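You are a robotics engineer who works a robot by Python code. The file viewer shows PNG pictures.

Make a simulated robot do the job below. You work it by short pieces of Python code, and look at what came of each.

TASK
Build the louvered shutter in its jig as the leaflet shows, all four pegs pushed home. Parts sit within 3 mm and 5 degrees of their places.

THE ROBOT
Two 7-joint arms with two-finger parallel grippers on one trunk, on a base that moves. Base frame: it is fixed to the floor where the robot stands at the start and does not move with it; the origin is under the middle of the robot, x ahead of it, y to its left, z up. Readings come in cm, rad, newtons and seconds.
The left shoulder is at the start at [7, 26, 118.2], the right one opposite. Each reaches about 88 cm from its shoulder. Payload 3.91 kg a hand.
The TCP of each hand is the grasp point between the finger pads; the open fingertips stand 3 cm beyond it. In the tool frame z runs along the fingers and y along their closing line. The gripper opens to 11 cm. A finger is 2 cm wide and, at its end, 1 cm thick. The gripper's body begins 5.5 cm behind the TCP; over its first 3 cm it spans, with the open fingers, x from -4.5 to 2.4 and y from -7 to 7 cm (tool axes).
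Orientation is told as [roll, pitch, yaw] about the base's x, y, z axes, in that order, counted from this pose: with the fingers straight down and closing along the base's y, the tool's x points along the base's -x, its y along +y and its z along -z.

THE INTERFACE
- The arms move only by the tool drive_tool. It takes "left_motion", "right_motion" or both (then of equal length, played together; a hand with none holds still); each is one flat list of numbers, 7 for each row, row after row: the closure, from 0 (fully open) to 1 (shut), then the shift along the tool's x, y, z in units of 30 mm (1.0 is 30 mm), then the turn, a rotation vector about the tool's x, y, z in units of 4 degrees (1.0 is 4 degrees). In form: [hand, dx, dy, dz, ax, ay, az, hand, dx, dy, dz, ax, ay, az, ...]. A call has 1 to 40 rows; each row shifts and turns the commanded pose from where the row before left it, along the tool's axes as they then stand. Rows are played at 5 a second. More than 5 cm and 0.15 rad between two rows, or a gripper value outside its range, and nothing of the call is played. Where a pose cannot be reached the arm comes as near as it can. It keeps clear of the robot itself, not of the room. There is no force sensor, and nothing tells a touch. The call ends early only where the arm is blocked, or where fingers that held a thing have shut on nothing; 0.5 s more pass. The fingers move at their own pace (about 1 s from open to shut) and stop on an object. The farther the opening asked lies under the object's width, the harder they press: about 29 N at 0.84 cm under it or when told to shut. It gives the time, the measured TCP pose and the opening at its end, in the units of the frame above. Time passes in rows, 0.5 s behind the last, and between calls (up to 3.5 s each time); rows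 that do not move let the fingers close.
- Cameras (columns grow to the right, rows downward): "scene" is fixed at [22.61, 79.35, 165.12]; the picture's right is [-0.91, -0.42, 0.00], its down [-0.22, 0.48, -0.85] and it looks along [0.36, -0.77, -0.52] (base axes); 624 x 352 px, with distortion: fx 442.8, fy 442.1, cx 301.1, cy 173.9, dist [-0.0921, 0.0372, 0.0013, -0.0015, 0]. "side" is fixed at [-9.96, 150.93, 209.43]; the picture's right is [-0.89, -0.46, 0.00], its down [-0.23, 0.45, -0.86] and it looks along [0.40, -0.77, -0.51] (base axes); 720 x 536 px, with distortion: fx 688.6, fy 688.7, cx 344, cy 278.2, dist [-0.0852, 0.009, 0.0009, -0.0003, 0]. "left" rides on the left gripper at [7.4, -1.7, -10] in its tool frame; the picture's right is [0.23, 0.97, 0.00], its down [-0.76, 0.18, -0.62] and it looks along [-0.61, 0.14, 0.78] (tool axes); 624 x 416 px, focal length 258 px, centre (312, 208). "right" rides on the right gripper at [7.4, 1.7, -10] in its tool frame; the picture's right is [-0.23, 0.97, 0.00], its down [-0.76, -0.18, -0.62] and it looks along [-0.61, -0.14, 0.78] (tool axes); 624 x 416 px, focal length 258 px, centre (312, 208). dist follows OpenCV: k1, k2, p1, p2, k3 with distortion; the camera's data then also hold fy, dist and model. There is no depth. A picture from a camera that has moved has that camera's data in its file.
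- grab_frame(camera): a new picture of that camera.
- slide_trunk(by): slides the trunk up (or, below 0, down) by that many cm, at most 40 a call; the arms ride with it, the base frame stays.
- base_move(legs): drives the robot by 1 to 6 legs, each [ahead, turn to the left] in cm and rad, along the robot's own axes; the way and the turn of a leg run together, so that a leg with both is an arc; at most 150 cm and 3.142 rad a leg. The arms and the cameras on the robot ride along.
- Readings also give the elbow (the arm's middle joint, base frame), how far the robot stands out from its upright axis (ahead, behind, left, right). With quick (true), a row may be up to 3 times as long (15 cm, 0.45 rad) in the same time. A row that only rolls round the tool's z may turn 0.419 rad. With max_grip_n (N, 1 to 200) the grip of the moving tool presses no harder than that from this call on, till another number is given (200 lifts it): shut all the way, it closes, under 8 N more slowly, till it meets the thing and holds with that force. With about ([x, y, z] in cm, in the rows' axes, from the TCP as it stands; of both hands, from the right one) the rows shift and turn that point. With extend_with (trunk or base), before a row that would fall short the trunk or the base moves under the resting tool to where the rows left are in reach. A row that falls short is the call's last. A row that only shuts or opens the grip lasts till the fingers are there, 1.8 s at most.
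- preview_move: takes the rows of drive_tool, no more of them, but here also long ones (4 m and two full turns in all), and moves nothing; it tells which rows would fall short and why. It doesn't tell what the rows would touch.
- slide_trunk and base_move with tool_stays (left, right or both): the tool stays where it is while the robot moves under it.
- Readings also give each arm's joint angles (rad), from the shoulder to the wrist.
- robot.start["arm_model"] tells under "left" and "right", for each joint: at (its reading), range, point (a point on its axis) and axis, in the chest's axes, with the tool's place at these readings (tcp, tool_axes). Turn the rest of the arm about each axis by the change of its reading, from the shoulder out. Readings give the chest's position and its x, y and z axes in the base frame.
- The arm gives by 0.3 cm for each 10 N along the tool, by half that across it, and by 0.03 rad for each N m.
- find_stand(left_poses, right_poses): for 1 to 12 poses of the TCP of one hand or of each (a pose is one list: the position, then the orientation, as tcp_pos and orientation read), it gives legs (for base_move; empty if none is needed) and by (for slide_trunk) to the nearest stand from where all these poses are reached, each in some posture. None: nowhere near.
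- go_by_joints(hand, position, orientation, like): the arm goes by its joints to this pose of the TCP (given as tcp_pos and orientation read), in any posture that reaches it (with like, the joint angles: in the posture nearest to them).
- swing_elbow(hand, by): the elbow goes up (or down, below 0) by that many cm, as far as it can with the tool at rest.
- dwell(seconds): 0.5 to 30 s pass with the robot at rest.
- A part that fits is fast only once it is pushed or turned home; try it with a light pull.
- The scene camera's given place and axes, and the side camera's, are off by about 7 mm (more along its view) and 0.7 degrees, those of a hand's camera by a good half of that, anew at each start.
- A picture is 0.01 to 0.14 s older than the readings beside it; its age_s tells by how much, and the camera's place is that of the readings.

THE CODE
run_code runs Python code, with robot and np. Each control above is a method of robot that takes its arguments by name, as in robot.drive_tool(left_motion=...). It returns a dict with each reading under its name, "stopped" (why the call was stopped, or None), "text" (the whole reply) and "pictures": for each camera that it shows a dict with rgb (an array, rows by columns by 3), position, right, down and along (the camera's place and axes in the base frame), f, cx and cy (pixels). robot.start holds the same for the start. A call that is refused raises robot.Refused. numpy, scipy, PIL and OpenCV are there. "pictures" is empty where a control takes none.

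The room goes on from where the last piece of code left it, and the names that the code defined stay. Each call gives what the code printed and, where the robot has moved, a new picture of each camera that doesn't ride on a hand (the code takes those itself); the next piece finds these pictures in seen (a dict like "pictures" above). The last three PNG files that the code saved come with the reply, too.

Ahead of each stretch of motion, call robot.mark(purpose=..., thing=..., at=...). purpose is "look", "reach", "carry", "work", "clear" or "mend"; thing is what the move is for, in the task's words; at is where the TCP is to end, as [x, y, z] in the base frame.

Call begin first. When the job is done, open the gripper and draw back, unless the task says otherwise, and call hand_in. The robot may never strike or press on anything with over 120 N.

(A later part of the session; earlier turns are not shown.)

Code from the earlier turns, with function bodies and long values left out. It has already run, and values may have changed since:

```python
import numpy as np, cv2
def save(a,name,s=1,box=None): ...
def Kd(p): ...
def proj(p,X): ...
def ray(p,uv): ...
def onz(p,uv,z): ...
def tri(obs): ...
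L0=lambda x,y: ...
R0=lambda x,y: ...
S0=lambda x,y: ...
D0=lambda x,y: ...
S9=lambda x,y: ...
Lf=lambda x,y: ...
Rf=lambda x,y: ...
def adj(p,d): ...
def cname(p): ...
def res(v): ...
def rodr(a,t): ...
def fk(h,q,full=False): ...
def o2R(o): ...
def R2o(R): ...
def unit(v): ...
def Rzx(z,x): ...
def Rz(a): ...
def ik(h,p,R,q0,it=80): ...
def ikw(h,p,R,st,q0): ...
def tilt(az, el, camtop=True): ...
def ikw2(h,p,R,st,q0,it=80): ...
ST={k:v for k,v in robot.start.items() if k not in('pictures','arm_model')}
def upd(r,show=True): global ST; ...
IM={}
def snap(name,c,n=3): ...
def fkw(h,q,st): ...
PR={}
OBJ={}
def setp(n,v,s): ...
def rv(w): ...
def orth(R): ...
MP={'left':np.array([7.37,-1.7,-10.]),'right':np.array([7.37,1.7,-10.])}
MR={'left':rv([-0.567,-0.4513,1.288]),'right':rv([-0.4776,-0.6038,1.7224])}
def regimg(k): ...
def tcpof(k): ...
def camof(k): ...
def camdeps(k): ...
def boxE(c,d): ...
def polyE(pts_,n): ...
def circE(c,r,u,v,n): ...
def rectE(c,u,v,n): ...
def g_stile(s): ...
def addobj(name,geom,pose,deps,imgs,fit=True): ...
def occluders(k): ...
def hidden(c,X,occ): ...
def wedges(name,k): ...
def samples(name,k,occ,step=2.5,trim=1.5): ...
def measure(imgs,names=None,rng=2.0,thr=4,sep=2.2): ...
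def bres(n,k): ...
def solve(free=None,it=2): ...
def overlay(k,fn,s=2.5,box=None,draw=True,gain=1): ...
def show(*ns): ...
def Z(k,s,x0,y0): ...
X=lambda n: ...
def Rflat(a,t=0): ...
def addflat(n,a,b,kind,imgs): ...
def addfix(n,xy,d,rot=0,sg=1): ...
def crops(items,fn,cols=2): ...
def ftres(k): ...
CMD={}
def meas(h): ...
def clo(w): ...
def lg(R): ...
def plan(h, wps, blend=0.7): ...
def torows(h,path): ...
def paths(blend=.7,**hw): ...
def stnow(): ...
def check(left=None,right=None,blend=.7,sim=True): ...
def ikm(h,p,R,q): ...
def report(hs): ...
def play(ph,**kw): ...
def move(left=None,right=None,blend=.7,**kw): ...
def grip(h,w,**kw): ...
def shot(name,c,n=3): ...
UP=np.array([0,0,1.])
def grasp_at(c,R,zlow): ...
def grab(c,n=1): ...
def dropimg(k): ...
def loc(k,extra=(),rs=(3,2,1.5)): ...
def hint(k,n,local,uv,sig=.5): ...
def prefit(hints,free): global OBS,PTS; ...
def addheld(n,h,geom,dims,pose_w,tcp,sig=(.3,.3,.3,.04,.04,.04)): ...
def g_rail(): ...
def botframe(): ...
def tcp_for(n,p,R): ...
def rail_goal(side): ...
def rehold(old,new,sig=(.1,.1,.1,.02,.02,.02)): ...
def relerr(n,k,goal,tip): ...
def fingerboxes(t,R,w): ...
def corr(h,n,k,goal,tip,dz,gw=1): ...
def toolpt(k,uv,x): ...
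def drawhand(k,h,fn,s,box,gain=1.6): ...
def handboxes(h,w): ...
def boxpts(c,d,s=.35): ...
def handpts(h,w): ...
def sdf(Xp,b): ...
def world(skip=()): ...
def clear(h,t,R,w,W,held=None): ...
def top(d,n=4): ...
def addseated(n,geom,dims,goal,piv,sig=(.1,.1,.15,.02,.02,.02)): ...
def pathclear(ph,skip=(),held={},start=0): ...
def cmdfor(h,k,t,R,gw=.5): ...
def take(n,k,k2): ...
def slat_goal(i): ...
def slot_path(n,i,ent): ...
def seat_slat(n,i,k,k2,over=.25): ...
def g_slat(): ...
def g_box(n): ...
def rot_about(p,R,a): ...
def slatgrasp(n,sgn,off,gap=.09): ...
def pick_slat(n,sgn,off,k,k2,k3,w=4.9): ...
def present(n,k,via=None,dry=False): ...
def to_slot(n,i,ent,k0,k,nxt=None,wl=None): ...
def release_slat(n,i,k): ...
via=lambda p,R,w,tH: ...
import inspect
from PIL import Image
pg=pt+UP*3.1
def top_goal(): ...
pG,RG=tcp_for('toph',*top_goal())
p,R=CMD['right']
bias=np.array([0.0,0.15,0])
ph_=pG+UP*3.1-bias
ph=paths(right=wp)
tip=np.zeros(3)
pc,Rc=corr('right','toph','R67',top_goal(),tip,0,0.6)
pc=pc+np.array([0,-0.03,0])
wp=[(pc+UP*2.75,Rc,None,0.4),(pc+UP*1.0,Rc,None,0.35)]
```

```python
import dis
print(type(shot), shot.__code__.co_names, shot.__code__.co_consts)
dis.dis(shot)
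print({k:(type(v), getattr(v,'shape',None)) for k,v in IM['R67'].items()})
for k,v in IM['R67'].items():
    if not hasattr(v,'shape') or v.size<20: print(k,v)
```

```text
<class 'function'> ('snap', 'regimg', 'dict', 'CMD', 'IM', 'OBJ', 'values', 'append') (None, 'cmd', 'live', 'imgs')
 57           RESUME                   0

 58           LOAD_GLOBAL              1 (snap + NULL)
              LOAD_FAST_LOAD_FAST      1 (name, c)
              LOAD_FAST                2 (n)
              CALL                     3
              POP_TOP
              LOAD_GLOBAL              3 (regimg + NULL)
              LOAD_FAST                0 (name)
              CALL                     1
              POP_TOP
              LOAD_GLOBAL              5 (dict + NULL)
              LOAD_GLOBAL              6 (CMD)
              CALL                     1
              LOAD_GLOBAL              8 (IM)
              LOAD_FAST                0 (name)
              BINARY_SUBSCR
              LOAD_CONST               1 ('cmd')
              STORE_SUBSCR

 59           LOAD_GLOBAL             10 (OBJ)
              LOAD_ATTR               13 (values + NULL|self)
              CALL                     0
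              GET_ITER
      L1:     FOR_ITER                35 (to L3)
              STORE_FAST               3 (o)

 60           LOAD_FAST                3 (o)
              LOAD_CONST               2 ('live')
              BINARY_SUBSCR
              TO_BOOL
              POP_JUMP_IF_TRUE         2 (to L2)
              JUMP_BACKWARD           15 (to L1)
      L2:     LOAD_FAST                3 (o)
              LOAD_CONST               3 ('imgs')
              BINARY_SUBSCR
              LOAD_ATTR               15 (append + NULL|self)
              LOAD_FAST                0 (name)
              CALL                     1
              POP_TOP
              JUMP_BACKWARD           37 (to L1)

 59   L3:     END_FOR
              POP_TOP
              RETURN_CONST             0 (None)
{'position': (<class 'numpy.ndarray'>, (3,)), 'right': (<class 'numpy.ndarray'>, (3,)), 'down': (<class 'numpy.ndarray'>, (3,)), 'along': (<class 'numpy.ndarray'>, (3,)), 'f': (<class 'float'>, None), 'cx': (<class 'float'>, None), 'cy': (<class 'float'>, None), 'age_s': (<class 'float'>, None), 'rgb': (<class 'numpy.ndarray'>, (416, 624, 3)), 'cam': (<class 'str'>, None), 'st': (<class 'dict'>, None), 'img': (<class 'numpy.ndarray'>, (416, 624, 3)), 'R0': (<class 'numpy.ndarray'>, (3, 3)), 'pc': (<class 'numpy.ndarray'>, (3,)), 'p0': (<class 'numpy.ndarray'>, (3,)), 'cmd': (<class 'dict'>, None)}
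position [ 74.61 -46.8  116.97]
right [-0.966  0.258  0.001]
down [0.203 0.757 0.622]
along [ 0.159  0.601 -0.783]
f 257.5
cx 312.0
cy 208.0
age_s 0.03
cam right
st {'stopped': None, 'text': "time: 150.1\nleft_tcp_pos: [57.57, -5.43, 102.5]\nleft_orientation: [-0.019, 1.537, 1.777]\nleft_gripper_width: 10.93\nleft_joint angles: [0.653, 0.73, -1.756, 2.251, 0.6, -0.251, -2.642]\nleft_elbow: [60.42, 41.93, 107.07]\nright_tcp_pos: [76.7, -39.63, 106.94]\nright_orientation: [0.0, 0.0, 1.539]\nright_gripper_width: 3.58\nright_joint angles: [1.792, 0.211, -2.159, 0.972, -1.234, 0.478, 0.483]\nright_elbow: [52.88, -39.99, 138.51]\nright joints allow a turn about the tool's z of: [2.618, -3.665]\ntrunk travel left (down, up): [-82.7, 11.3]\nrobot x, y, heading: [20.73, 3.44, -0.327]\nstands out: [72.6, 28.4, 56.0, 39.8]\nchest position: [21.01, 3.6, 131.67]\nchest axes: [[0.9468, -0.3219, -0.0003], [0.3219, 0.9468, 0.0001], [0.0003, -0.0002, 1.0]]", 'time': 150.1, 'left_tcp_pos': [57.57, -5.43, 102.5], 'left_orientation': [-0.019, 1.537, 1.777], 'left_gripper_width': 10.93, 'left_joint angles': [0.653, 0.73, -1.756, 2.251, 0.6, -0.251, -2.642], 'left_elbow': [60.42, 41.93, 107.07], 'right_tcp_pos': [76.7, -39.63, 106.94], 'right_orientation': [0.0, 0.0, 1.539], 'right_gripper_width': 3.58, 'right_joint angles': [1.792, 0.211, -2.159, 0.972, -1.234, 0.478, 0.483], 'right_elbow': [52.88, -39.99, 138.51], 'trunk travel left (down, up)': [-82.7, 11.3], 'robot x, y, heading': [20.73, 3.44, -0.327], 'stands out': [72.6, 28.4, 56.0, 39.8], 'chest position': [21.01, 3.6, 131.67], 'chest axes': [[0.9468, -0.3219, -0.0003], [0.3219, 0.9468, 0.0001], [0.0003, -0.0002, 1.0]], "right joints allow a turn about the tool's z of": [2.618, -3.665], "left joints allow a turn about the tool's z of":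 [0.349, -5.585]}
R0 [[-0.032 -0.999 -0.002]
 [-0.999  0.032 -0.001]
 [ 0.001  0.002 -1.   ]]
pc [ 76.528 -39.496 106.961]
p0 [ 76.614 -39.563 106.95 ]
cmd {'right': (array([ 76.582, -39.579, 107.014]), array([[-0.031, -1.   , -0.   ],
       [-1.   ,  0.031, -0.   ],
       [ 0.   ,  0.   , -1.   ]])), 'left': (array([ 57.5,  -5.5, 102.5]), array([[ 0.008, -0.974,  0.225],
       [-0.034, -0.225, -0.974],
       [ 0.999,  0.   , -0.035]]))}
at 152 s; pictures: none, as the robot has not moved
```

```python
import types
def allnames(c):
    s=set(c.co_names)
    for k in c.co_consts:
        if isinstance(k,types.CodeType): s|=allnames(k)
    return s
def globs(c):
    s={i.argval for i in dis.get_instructions(c) if i.opname=='LOAD_GLOBAL'}
    for k in c.co_consts:
        if isinstance(k,types.CodeType): s|=globs(k)
    return s
USED={}
for n_,f_ in list(globals().items()):
    if isinstance(f_,types.FunctionType) and f_.__code__.co_filename.startswith('code'):
        for g_ in globs(f_.__code__): USED.setdefault(g_,[]).append(n_)
print({g_:(type(globals()[g_]).__name__,v[:4]) for g_,v in USED.items() if g_ in globals() and not callable(globals()[g_])})
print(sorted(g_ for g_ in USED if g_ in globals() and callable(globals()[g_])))
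dis.dis(regimg)
```

```text
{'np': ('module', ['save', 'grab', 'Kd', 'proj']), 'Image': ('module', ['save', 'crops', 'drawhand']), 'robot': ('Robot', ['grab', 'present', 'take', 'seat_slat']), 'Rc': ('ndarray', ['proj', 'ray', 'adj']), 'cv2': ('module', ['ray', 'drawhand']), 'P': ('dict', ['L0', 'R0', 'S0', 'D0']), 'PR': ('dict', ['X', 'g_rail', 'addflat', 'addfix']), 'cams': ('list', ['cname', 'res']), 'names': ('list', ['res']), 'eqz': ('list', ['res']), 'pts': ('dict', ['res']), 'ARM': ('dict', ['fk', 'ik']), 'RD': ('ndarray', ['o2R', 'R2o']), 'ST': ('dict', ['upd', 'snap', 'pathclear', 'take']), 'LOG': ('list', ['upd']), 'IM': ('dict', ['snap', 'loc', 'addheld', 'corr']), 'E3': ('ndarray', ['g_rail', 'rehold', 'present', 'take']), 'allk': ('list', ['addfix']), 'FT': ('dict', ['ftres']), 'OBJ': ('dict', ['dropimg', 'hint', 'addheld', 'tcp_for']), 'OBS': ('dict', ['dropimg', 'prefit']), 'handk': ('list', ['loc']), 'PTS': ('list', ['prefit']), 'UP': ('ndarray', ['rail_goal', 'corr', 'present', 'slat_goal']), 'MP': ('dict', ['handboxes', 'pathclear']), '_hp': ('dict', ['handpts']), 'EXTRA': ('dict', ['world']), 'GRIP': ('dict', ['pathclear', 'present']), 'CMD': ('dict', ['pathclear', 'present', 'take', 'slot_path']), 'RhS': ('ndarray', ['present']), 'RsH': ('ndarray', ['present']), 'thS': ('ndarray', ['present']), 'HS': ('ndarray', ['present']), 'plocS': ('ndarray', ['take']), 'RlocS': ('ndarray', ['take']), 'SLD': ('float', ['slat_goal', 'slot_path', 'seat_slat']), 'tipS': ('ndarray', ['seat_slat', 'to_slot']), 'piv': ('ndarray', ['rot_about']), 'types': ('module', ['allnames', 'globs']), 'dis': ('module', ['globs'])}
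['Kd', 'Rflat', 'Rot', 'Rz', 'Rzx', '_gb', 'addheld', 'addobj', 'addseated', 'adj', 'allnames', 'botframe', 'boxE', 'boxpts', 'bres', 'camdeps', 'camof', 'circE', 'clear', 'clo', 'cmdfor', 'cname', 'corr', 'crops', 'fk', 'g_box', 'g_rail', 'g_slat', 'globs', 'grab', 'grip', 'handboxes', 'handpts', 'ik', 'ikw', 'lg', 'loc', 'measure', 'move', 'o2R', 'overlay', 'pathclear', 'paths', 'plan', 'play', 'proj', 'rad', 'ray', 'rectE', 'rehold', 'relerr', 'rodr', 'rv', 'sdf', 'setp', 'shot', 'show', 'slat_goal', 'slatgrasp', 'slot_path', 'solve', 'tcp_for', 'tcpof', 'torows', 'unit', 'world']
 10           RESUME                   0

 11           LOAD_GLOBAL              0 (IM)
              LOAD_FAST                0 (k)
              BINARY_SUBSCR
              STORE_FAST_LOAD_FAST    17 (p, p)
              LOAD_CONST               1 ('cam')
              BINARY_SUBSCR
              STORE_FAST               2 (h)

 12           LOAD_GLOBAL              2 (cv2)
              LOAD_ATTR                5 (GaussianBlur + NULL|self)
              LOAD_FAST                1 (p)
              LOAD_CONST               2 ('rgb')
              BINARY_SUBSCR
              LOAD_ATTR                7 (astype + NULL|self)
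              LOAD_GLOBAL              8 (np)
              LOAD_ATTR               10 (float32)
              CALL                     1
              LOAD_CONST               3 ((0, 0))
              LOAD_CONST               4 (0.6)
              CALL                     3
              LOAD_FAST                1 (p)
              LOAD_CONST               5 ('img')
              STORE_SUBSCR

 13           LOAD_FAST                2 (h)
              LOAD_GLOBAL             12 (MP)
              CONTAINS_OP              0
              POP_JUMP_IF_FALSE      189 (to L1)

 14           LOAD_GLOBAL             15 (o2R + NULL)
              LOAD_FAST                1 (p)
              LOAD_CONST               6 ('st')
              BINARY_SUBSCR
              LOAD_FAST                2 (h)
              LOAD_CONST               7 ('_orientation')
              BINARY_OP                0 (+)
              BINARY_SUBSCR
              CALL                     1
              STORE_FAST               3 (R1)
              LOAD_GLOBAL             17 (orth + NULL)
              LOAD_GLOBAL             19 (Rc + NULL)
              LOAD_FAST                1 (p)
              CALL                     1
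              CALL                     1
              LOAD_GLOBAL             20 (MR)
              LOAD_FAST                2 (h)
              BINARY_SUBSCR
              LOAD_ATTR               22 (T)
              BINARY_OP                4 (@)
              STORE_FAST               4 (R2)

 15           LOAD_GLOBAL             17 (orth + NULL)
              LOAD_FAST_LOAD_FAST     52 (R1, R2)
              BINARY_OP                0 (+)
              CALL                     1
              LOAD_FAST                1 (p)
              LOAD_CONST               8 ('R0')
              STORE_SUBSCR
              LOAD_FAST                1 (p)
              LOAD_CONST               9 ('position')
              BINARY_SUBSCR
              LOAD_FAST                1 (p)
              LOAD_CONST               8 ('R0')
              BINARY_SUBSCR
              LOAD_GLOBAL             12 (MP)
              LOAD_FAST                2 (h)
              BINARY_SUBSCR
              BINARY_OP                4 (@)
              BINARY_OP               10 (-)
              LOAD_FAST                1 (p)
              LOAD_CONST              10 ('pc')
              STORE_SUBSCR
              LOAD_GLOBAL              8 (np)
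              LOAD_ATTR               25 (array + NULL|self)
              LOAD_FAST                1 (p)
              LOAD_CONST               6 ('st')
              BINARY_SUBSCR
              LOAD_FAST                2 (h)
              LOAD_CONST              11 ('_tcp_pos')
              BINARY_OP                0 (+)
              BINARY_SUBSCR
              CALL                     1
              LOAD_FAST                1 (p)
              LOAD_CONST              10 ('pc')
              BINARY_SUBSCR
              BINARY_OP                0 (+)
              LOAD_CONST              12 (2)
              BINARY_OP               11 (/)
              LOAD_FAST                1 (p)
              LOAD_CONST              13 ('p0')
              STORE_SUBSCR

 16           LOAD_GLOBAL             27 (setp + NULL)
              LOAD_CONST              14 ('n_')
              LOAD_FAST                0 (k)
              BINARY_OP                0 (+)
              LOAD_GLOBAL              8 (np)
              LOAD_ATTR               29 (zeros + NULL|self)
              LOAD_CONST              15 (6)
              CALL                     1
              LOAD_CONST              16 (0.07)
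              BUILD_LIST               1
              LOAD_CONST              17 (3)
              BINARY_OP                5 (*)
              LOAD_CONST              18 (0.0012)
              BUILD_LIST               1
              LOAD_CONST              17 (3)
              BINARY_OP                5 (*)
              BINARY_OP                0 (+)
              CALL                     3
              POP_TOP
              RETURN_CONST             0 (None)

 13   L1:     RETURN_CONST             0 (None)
at 152 s; pictures: none, as the robot has not moved
```

```python
RcT=Rc; pcT=pc
def Rc(p): return np.array([p['right'],p['down'],p['along']]).T
print(lg(orth(Rc(IM['R67']))@MR['right'].T@IM['R67']['R0'].T))
shot('R68','right'); shot('L68','left')
rehold('toph','toph2',(.05,.05,.1,.01,.02,.01))
for k in ('R68','L68'):
    if k in OBJ['toph']['imgs']: OBJ['toph']['imgs'].remove(k)
    OBJ['toph2']['imgs'].append(k)
loc(['R68','L68'],['h_toph2'])
for s in (-1,0,1): relerr('toph2','R68',top_goal(),np.array([0,10.49*s,0]))
crops([('L68',7,(170,0,310,130),True,1.2),('L68',7,(170,0,310,130),False,1.2)],'a.png',2)
FUNCS={n_ for n_,f_ in globals().items() if isinstance(f_,types.FunctionType)}; print(sorted(FUNCS))
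```

```text
[-0.001  0.002 -0.   ]
R68 (1142, 0.214) vis-read [-0.026 -0.015  0.082] vis-cmd [0.024 0.113 0.111] [-0.004  0.004  0.001]
L68 (1142, 0.214) vis-read [0.011 0.004 0.097] vis-cmd [ 0.067  0.141 -0.003] [-0.001 -0.001 -0.004]
h_toph2 [ 0.032  0.014 -0.07   0.003 -0.     0.   ] +- [0.027 0.012 0.01  0.004 0.001 0.001]
tip err [-0.027  0.029  1.25 ] rot [-0.004  0.001  0.001]
tip err [-0.034  0.029  1.21 ] rot [-0.004  0.001  0.001]
tip err [-0.04   0.029  1.171] rot [-0.004  0.001  0.001]
['D0', 'Kd', 'L0', 'Lf', 'R0', 'R2o', 'Rc', 'Rf', 'Rflat', 'Rz', 'Rzx', 'S0', 'S9', 'X', 'Z', '_gb', 'addfix', 'addflat', 'addheld', 'addobj', 'addseated', 'adj', 'allnames', 'b', 'botframe', 'boxE', 'boxpts', 'bres', 'camdeps', 'camof', 'check', 'circE', 'clear', 'clo', 'cmdfor', 'cname', 'corr', 'crops', 'drawhand', 'dropimg', 'f', 'fingerboxes', 'fk', 'fkw', 'ftres', 'g_box', 'g_rail', 'g_slat', 'g_stile', 'gaussian_filter1d', 'globs', 'grab', 'grasp_at', 'grip', 'handboxes', 'handpts', 'hidden', 'hint', 'ik', 'ikm', 'ikw', 'ikw2', 'l4', 'least_squares', 'lg', 'loc', 'meas', 'measure', 'move', 'o2R', 'occluders', 'onz', 'orth', 'overlay', 'pathclear', 'paths', 'pick_slat', 'plan', 'play', 'polyE', 'prefit', 'present', 'proj', 'r2', 'r3', 'r4', 'rail_goal', 'ray', 'rectE', 'regimg', 'rehold', 'release_slat', 'relerr', 'report', 'res', 'rodr', 'rot_about', 'rv', 'samples', 'save', 'sdf', 'seat_slat', 'setp', 'shot', 'show', 'slat_goal', 'slatgrasp', 'slot_path', 'snap', 'solve', 'stnow', 'take', 'tcp_for', 'tcpof', 'tilt', 'to_slot', 'toolpt', 'top', 'top_goal', 'torows', 'tri', 'unit', 'upd', 'via', 'wedges', 'world']
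at 152 s; pictures: a.png
```

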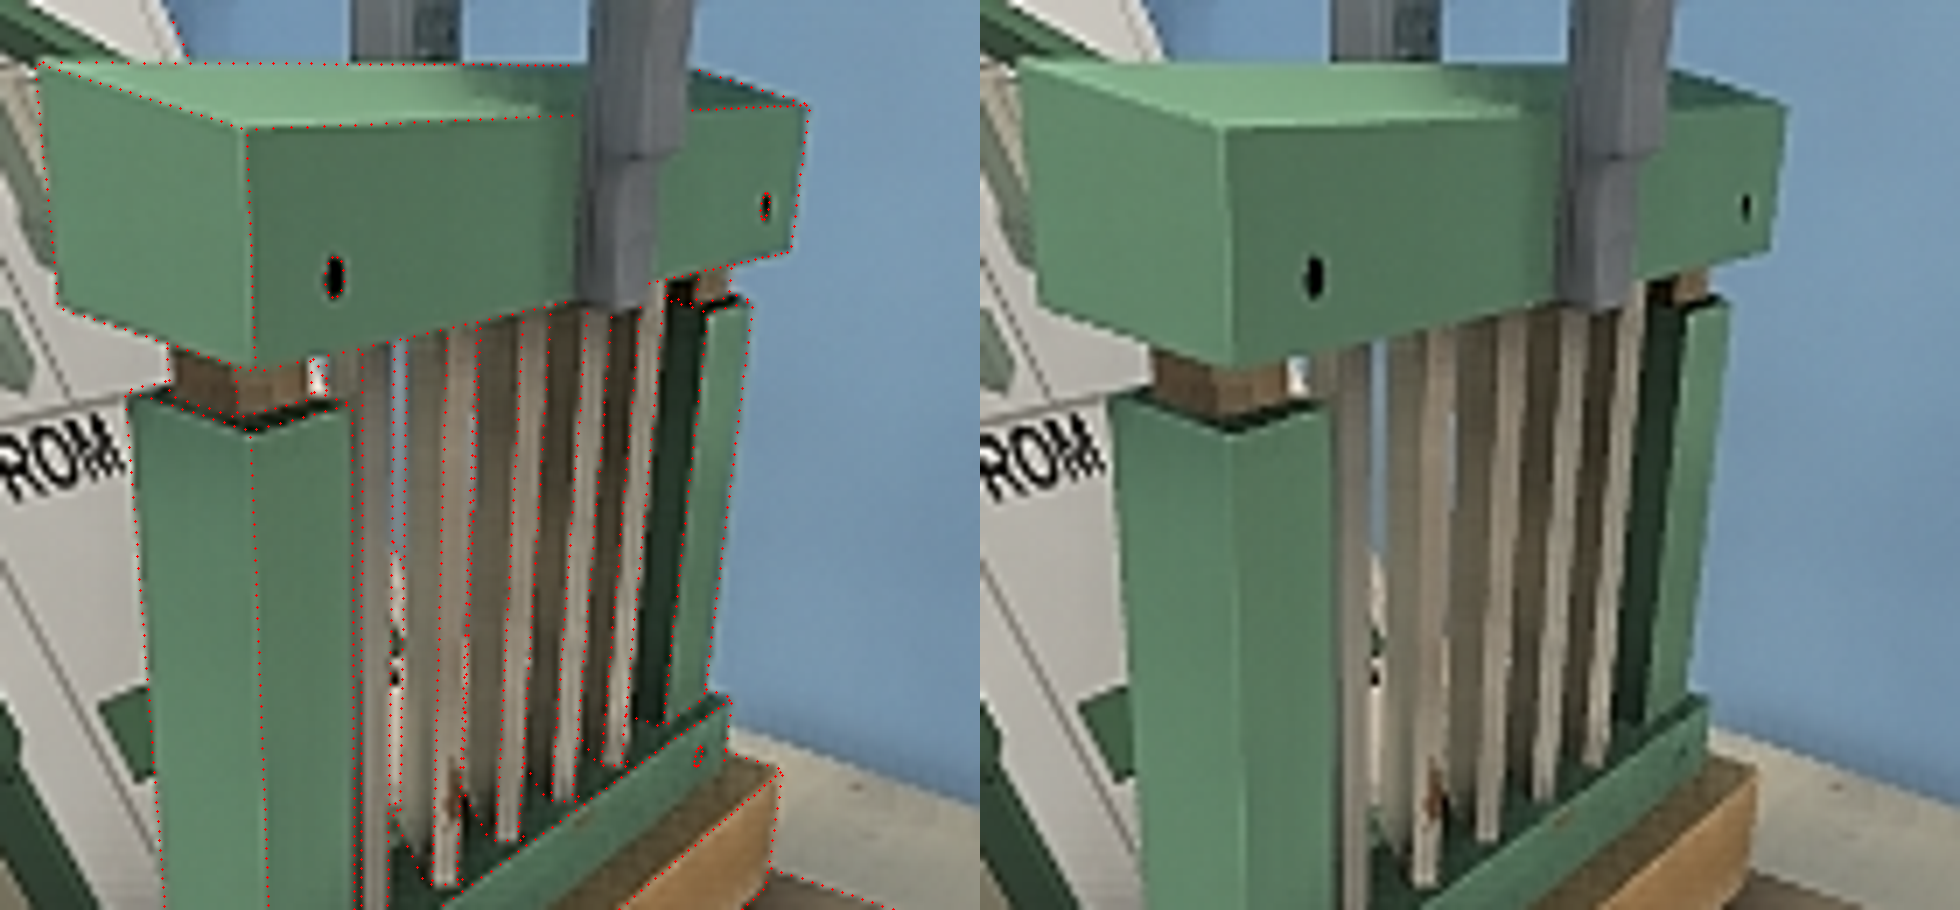

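```python
robot.mark(purpose='work',thing='top stile',at=[float(x) for x in pcT-UP*0.1])
move(right=[(pcT-UP*0.7,RcT,None,0.35)],blend=.3)
rehold('toph2','toph3',(.05,.05,.2,.01,.02,.01))
shot('R69','right'); shot('L69','left')
loc(['R69','L69'],['h_toph3'])
for s in (-1,0,1): relerr('toph3','R69',top_goal(),np.array([0,10.49*s,0]))
crops([('L69',7,(170,0,310,130),True,1.2),('L69',7,(170,0,310,130),False,1.2)],'a.png',2)
```

```text
right tcp [ 76.49 -39.35 103.85] err [-0.027  0.009  0.488] rot [ 0.007 -0.003 -0.002] w 3.58 q [1.737, 0.218, -2.147, 0.967, -1.196, 0.442, 0.494] elbow [52.61, -40.53, 136.72]
t 153.5 chest [20.89, 3.66, 131.6]
R69 (1095, 0.228) vis-read [ 0.032 -0.062  0.069] vis-cmd [-0.009  0.02   0.595] [ 0.005 -0.    -0.001]
L69 (1095, 0.228) vis-read [ 0.033  0.011 -0.024] vis-cmd [ 0.048  0.163 -0.018] [-0.002  0.    -0.003]
h_toph3 [-0.044 -0.023  0.018  0.     0.008 -0.001] +- [0.027 0.013 0.011 0.004 0.001 0.001]
tip err [-0.037  0.01  -0.003] rot [-0.002 -0.003 -0.001]
tip err [-0.029  0.01  -0.026] rot [-0.002 -0.003 -0.001]
tip err [-0.021  0.01  -0.049] rot [-0.002 -0.003 -0.001]
at 153 s; pictures: scene, side, a.png
```

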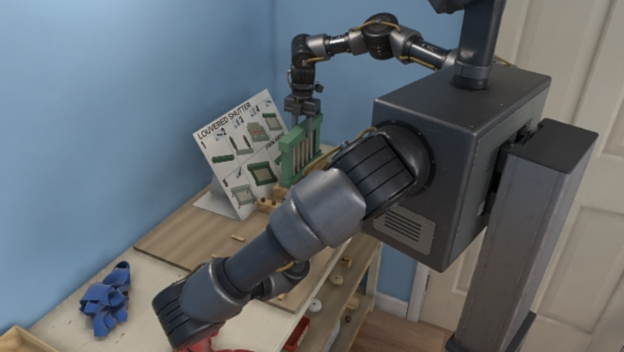

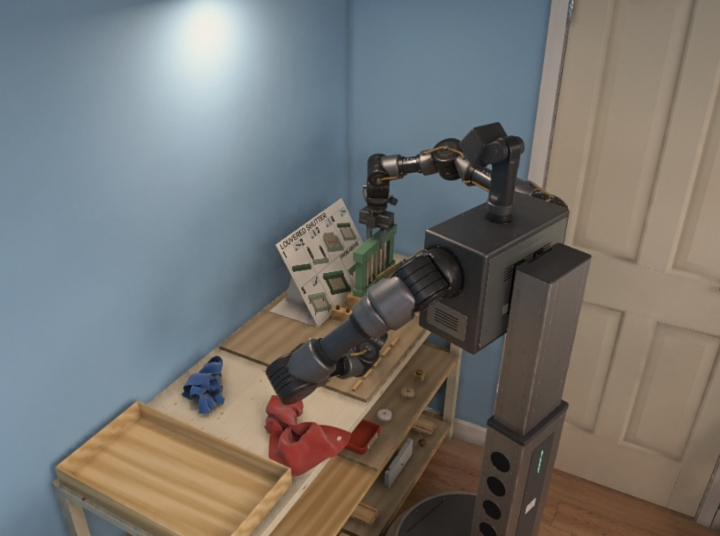

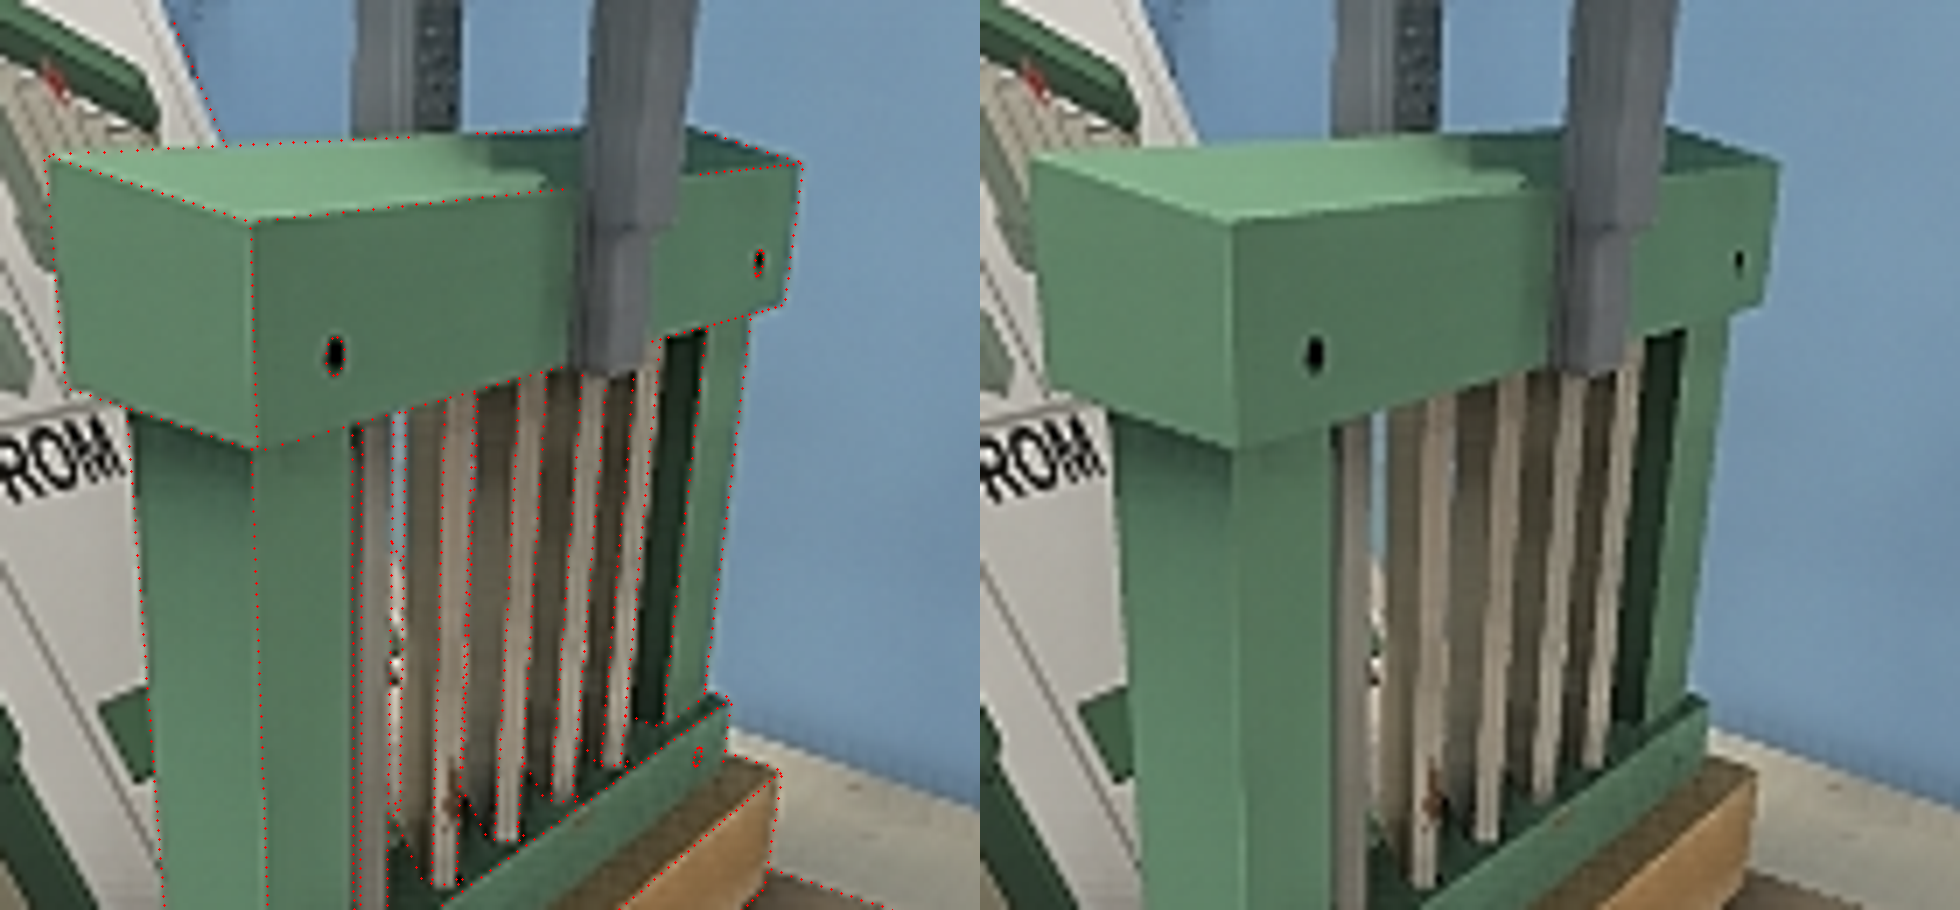

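```python
print([X('peg%d'%i) for i in range(1,5)], PR['p_hold'] if 'p_hold' in PR else None, OBJ['hold']['deps'], OBJ['hold']['pose'](None), OBJ['hold']['geom']()[1])
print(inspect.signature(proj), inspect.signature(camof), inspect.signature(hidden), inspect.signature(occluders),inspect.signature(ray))
rows=[]
for k in IM:
    if IM[k]['cam'] not in MP or 'n_'+k not in PR: continue
    c=camof(k)
    for i in range(1,5):
        Pw=np.array(X('peg%d'%i)); uv=np.array(proj(c,Pw)).ravel()
        d=(Pw-c['position'])@c['along']
        if d>0 and 10<uv[0]<614 and 10<uv[1]<300: rows.append((round(d,1),k,i,uv.round()))
rows.sort(key=lambda r:r[0])
for r_ in rows[:50]: print(r_)
```

```text
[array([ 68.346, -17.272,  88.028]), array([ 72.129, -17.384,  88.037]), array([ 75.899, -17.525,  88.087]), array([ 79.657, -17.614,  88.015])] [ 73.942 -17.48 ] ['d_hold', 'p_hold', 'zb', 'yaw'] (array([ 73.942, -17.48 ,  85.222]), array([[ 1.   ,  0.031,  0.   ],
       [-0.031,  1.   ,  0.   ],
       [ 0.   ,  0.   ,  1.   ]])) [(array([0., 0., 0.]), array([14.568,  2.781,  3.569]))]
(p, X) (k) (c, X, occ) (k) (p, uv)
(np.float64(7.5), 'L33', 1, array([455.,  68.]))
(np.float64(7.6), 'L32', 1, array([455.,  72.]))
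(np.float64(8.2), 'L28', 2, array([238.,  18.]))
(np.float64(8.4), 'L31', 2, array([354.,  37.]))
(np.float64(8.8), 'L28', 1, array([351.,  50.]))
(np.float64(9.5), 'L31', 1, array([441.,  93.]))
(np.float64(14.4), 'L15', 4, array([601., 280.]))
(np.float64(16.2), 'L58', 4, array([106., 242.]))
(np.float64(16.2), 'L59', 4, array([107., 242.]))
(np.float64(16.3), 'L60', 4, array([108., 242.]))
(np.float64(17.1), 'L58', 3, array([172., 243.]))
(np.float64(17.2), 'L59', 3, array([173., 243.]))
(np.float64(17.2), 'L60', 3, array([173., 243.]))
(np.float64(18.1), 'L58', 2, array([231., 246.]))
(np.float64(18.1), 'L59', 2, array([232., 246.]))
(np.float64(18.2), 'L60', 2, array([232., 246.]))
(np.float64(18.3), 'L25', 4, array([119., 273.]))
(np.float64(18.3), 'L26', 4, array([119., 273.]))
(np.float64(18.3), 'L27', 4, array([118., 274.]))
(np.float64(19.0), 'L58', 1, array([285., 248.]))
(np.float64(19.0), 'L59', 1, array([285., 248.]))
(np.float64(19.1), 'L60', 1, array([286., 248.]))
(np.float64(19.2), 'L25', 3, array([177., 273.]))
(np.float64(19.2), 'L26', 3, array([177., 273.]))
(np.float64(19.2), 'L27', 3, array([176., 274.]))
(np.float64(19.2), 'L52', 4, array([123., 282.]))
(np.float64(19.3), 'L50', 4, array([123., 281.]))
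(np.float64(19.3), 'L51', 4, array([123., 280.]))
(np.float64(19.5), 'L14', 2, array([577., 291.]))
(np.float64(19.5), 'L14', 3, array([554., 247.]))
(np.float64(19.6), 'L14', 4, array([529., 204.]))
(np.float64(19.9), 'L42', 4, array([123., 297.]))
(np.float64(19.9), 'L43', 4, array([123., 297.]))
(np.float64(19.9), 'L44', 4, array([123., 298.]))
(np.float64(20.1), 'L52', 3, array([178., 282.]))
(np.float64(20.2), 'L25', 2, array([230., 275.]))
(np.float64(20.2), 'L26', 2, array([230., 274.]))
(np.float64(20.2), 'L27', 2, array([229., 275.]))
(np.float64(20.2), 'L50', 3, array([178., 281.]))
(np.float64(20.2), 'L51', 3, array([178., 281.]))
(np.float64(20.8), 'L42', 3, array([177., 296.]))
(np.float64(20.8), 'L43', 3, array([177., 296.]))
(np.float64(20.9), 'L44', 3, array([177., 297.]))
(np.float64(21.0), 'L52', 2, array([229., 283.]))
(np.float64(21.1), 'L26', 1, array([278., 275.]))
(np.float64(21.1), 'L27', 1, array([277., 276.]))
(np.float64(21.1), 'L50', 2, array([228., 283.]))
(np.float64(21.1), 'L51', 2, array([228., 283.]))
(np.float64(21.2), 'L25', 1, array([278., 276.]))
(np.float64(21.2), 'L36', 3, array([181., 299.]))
at 153 s; pictures: none, as the robot has not moved
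```

```python
crops([('L28',5,(190,0,410,160),False,1.4),('L31',5,(300,10,520,170),False,1.4),('L58',5,(80,190,300,350),False,1.4),('L14',5,(404,160,624,320),False,1.4)],'a.png',2)
dis.dis(measure)
```

```text
0 (None)
                LOAD_CONST               0 (None)
                BUILD_SLICE              2
                LOAD_CONST               5 (1)
                LOAD_CONST              23 (-1)
                BUILD_SLICE              2
                BUILD_TUPLE              2
                BINARY_SUBSCR
                LOAD_FAST               28 (gr)
                LOAD_CONST               0 (None)
                LOAD_CONST               0 (None)
                BUILD_SLICE              2
                LOAD_CONST               0 (None)
                LOAD_CONST              24 (-2)
                BUILD_SLICE              2
                BUILD_TUPLE              2
                BINARY_SUBSCR
                COMPARE_OP             172 (>=)
                BINARY_OP                1 (&)
                BINARY_OP                5 (*)
                LOAD_FAST               29 (pk)
                LOAD_CONST               0 (None)
                LOAD_CONST               0 (None)
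                BUILD_SLICE              2
                LOAD_CONST               5 (1)
                LOAD_CONST              23 (-1)
                BUILD_SLICE              2
                BUILD_TUPLE              2
                STORE_SUBSCR

 132            LOAD_FAST               29 (pk)
                LOAD_FAST               10 (s)
                LOAD_FAST               18 (lo)
                LOAD_CONST               0 (None)
                LOAD_CONST               0 (None)
                BUILD_SLICE              2
                LOAD_CONST               0 (None)
                BUILD_TUPLE              2
                BINARY_SUBSCR
                COMPARE_OP             172 (>=)
                LOAD_FAST               10 (s)
                LOAD_FAST               19 (hi)
                LOAD_CONST               0 (None)
                LOAD_CONST               0 (None)
                BUILD_SLICE              2
                LOAD_CONST               0 (None)
                BUILD_TUPLE              2
                BINARY_SUBSCR
                COMPARE_OP              42 (<=)
                BINARY_OP                1 (&)
                BINARY_OP               18 (*=)
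                STORE_FAST              29 (pk)
                LOAD_FAST               29 (pk)
                LOAD_GLOBAL              8 (np)
                LOAD_ATTR               63 (exp + NULL|self)
                LOAD_CONST              25 (-0.5)
                LOAD_FAST_LOAD_FAST    162 (s, rng)
                BINARY_OP               11 (/)
                LOAD_CONST               2 (2)
                BINARY_OP                8 (**)
                BINARY_OP                5 (*)
                CALL                     1
                BINARY_OP                5 (*)
                LOAD_ATTR               65 (argmax + NULL|self)
                LOAD_CONST               5 (1)
                CALL                     1
                STORE_FAST              30 (j)
                LOAD_FAST               29 (pk)
                LOAD_GLOBAL              8 (np)
                LOAD_ATTR               41 (arange + NULL|self)
                LOAD_GLOBAL             21 (len + NULL)
                LOAD_FAST               14 (I)
                CALL                     1
                CALL                     1
                LOAD_FAST               30 (j)
                BUILD_TUPLE              2
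                BINARY_SUBSCR
                STORE_FAST              31 (mx)
                LOAD_FAST               20 (ok)
                LOAD_FAST               31 (mx)
                LOAD_FAST                3 (thr)
                LOAD_CONST              26 (1.7)
                BINARY_OP                5 (*)
                COMPARE_OP             132 (>)
                BINARY_OP               14 (&=)
                STORE_FAST              20 (ok)

 133            LOAD_FAST               20 (ok)
                LOAD_ATTR               67 (sum + NULL|self)
                CALL                     0
                LOAD_CONST               3 (3)
                COMPARE_OP              18 (bool(<))
                POP_JUMP_IF_FALSE        3 (to L28)
                EXTENDED_ARG             3
                JUMP_BACKWARD         1003 (to L17)

 134   L28:     LOAD_GLOBAL              8 (np)
                LOAD_ATTR               69 (bincount + NULL|self)
                LOAD_FAST               14 (I)
                LOAD_FAST               20 (ok)
                BINARY_SUBSCR
                CALL                     1
                LOAD_FAST               14 (I)
                LOAD_FAST               20 (ok)
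                BINARY_SUBSCR
                BINARY_SUBSCR
                STORE_FAST              32 (cnt)

 135            LOAD_GLOBAL             71 (dict + NULL)
                LOAD_FAST               14 (I)
                LOAD_FAST               20 (ok)
                BINARY_SUBSCR
                LOAD_FAST               15 (T)
                LOAD_FAST               20 (ok)
                BINARY_SUBSCR
                LOAD_FAST               16 (uv)
                LOAD_FAST               10 (s)
                LOAD_FAST               30 (j)
                LOAD_CONST               0 (None)
                BUILD_TUPLE              2
                BINARY_SUBSCR
                LOAD_FAST               17 (nr)
                BINARY_OP                5 (*)
                BINARY_OP                0 (+)
                LOAD_FAST               20 (ok)
                BINARY_SUBSCR
                LOAD_FAST               17 (nr)
                LOAD_FAST               20 (ok)
                BINARY_SUBSCR
                LOAD_GLOBAL              8 (np)
                LOAD_ATTR               73 (sqrt + NULL|self)
                LOAD_CONST              27 (0.04000000000000001)
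                LOAD_FAST               32 (cnt)
                LOAD_CONST              28 (0.010000000000000002)
                BINARY_OP                5 (*)
                BINARY_OP                0 (+)
                LOAD_CONST               5 (1)
                LOAD_CONST              29 (15)
                LOAD_FAST               31 (mx)
                LOAD_FAST               20 (ok)
                BINARY_SUBSCR
                BINARY_OP               11 (/)
                LOAD_CONST               2 (2)
                BINARY_OP                8 (**)
                BINARY_OP                0 (+)
                BINARY_OP                5 (*)
                CALL                     1
                LOAD_CONST              30 (('I', 'T', 'm', 'n', 'sig'))
                CALL_KW                  5
                LOAD_GLOBAL             16 (OBS)
                LOAD_FAST_LOAD_FAST    117 (n, k)
                BUILD_TUPLE              2
                STORE_SUBSCR
                EXTENDED_ARG             4
                JUMP_BACKWARD         1120 (to L17)

 116   L29:     END_FOR
                POP_TOP
                EXTENDED_ARG             5
                JUMP_BACKWARD         1345 (to L1)

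 112   L30:     END_FOR
                POP_TOP
                RETURN_CONST             0 (None)

  --   L31:     SWAP                     2
                POP_TOP

 113            SWAP                     3
                STORE_FAST               8 (o)
                STORE_FAST               7 (n)
                RERAISE                  0

  --   L32:     SWAP                     2
                POP_TOP

 115            SWAP                     2
                STORE_FAST              10 (s)
                RERAISE                  0

  --   L33:     SWAP                     2
                POP_TOP

 115            SWAP                     2
                STORE_FAST              10 (s)
                RERAISE                  0
ExceptionTable:
  L2 to L4 -> L31 [4]
  L5 to L7 -> L31 [4]
  L9 to L12 -> L32 [5]
  L13 to L16 -> L33 [5]
at 153 s; pictures: none, as the robot has not moved
```

```python
def crop1(k,s,box,gain=1.3):
    a_=np.clip(IM[k]['rgb'].astype(float)*gain,0,255).astype(np.uint8)
    return np.array(Image.fromarray(a_).crop(box).resize((int((box[2]-box[0])*s),int((box[3]-box[1])*s)),Image.BICUBIC))
def sheet(ims,fn,cols=2):
    H_=max(i.shape[0] for i in ims); W_=max(i.shape[1] for i in ims); n_=-(-len(ims)//cols)
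    o_=np.zeros((H_*n_,W_*cols,3),np.uint8)
    for j,i in enumerate(ims): o_[j//cols*H_:j//cols*H_+i.shape[0],j%cols*W_:j%cols*W_+i.shape[1]]=i
    Image.fromarray(o_).save(fn)
sheet([crop1('L28',4,(190,0,410,160)),crop1('L31',4,(300,10,520,170)),crop1('L58',4,(80,190,300,350)),crop1('L14',4,(404,160,624,320))],'pg.png')
```

```text
at 153 s; pictures: pg.png
```

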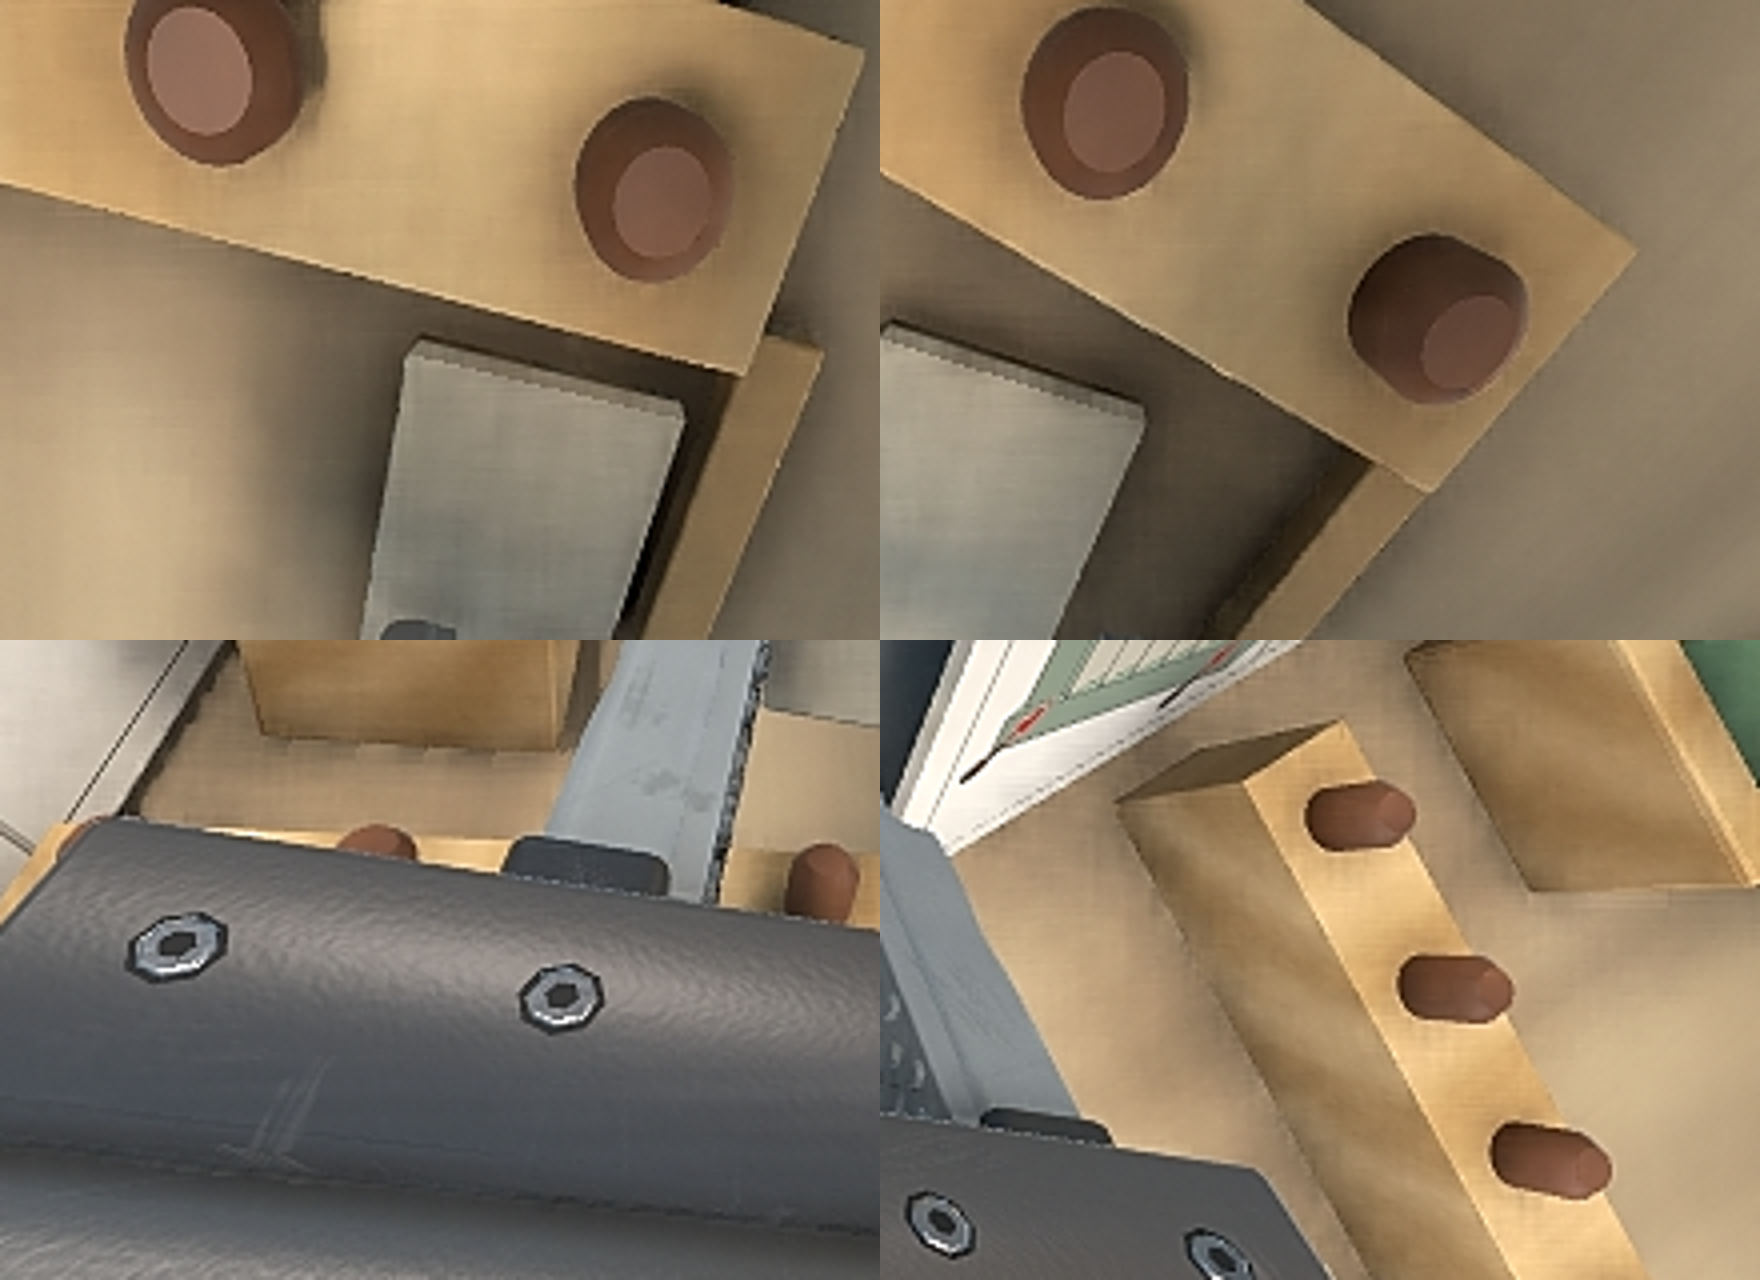

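```python
from scipy.ndimage import map_coordinates
from scipy.spatial import ConvexHull
def ring(p_,a_,z_,r_,n_=48):
    a_=unit(a_); u_=unit(np.cross(a_,[0.3,1,0.1])); v_=np.cross(a_,u_); t_=np.arange(n_)*2*np.pi/n_
    return p_+a_*z_+r_*(np.cos(t_)[:,None]*u_+np.sin(t_)[:,None]*v_)
def hullof(cam,p_,a_,prof):
    U=np.asarray(proj(cam,np.concatenate([ring(p_,a_,z_,r_) for z_,r_ in prof]))); return U[ConvexHull(U).vertices]
def sdpoly(V,Q):
    E_=np.roll(V,-1,0)-V; N_=np.c_[E_[:,1],-E_[:,0]]; N_/=np.linalg.norm(N_,axis=1)[:,None]+1e-12
    return (Q@N_.T-(N_*V).sum(1)).max(1)
def polysamp(V,step=1.0):
    E_=np.roll(V,-1,0)-V; l_=np.linalg.norm(E_,axis=1); cs=np.r_[0,np.cumsum(l_)]; s_=np.arange(0,cs[-1],step); j=np.searchsorted(cs,s_,'right')-1
    return V[j]+E_[j]*((s_-cs[j])/l_[j])[:,None], np.c_[E_[j,1],-E_[j,0]]/l_[j][:,None]
def edgepts(k,Q,N_,rng=2.5,thr=5,brown=True):
    im=IM[k]['img']; s_=np.arange(-rng-2.5,rng+2.51,0.1); G=Q[:,None]+s_[None,:,None]*N_[:,None]
    C=np.stack([map_coordinates(im[...,c],[G[...,1]-PIX,G[...,0]-PIX],order=3,mode='nearest') for c in range(3)],-1)
    gr=np.linalg.norm(np.gradient(C,0.1,axis=1),axis=2); pk=np.zeros_like(gr); pk[:,1:-1]=gr[:,1:-1]*((gr[:,1:-1]>gr[:,2:])&(gr[:,1:-1]>=gr[:,:-2]))
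    pk*=(abs(s_)<=rng); j=(pk*np.exp(-.5*(s_/rng)**2)).argmax(1); i=np.arange(len(Q)); M=Q+s_[j][:,None]*N_
    ok=(pk[i,j]>thr)&(M[:,0]>2)&(M[:,0]<im.shape[1]-3)&(M[:,1]>2)&(M[:,1]<im.shape[0]-3)
    ci=C[i,np.clip(j-17,0,None)]; co=C[i,np.clip(j+17,None,len(s_)-1)]
    if brown:
        br=lambda c:(c[:,0]+1)/(c[:,1]+1)
        ok&=(br(ci)>1.3)&(br(co)<br(ci)-.1)
    return M[ok],ci[ok],co[ok]
# pixel convention of my edge measure
print([ (i.opname,i.argval) for i in dis.get_instructions(measure) if i.opname in('LOAD_CONST','LOAD_GLOBAL') and i.positions.lineno in (128,129,130)])
print([ (i.opname,i.argval) for i in dis.get_instructions(proj) if i.opname in('LOAD_CONST','LOAD_GLOBAL')])
print(np.asarray(proj(camof('L28'),np.array([X('peg1'),X('peg2')]))))
```

```text
[('LOAD_GLOBAL', 'np'), ('LOAD_CONST', 0.5), ('LOAD_CONST', 0.51), ('LOAD_CONST', 0.125), ('LOAD_CONST', None), ('LOAD_CONST', None), ('LOAD_CONST', None), ('LOAD_CONST', None), ('LOAD_CONST', None), ('LOAD_CONST', None), ('LOAD_CONST', None), ('LOAD_CONST', None), ('LOAD_CONST', None), ('LOAD_CONST', None), ('LOAD_CONST', 0.5), ('LOAD_GLOBAL', 'np'), ('LOAD_GLOBAL', 'cv2'), ('LOAD_GLOBAL', 'IM'), ('LOAD_CONST', 'img'), ('LOAD_CONST', (Ellipsis, 0)), ('LOAD_CONST', (Ellipsis, 1)), ('LOAD_GLOBAL', 'cv2'), ('LOAD_GLOBAL', 'cv2'), ('LOAD_CONST', ('borderMode',)), ('LOAD_GLOBAL', 'np'), ('LOAD_CONST', None), ('LOAD_CONST', None), ('LOAD_CONST', 8), ('LOAD_CONST', None), ('LOAD_CONST', None), ('LOAD_CONST', None), ('LOAD_CONST', None), ('LOAD_CONST', -8), ('LOAD_CONST', 2), ('LOAD_CONST', ('axis',)), ('LOAD_CONST', 4), ('LOAD_CONST', -4)]
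[('LOAD_GLOBAL', 'np'), ('LOAD_GLOBAL', 'np'), ('LOAD_GLOBAL', 'float'), ('LOAD_CONST', 'position'), ('LOAD_GLOBAL', 'Rc'), ('LOAD_GLOBAL', 'Kd'), ('LOAD_CONST', None), ('LOAD_CONST', None), ('LOAD_CONST', 0), ('LOAD_CONST', None), ('LOAD_CONST', None), ('LOAD_CONST', 2), ('LOAD_CONST', None), ('LOAD_CONST', None), ('LOAD_CONST', 1), ('LOAD_CONST', None), ('LOAD_CONST', None), ('LOAD_CONST', 2), ('LOAD_CONST', 1), ('LOAD_CONST', 0), ('LOAD_CONST', 1), ('LOAD_CONST', 2), ('LOAD_CONST', 4), ('LOAD_CONST', 3), ('LOAD_CONST', 2), ('LOAD_CONST', 2), ('LOAD_CONST', 3), ('LOAD_CONST', 2), ('LOAD_CONST', 2), ('LOAD_CONST', 2), ('LOAD_CONST', 2), ('LOAD_CONST', 3), ('LOAD_GLOBAL', 'np'), ('LOAD_CONST', (0, 0)), ('LOAD_CONST', (0, 2)), ('LOAD_CONST', (1, 1)), ('LOAD_CONST', (1, 2)), ('LOAD_CONST', 1)]
[[351.236  50.101]
 [238.457  18.395]]
at 153 s; pictures: none, as the robot has not moved
```

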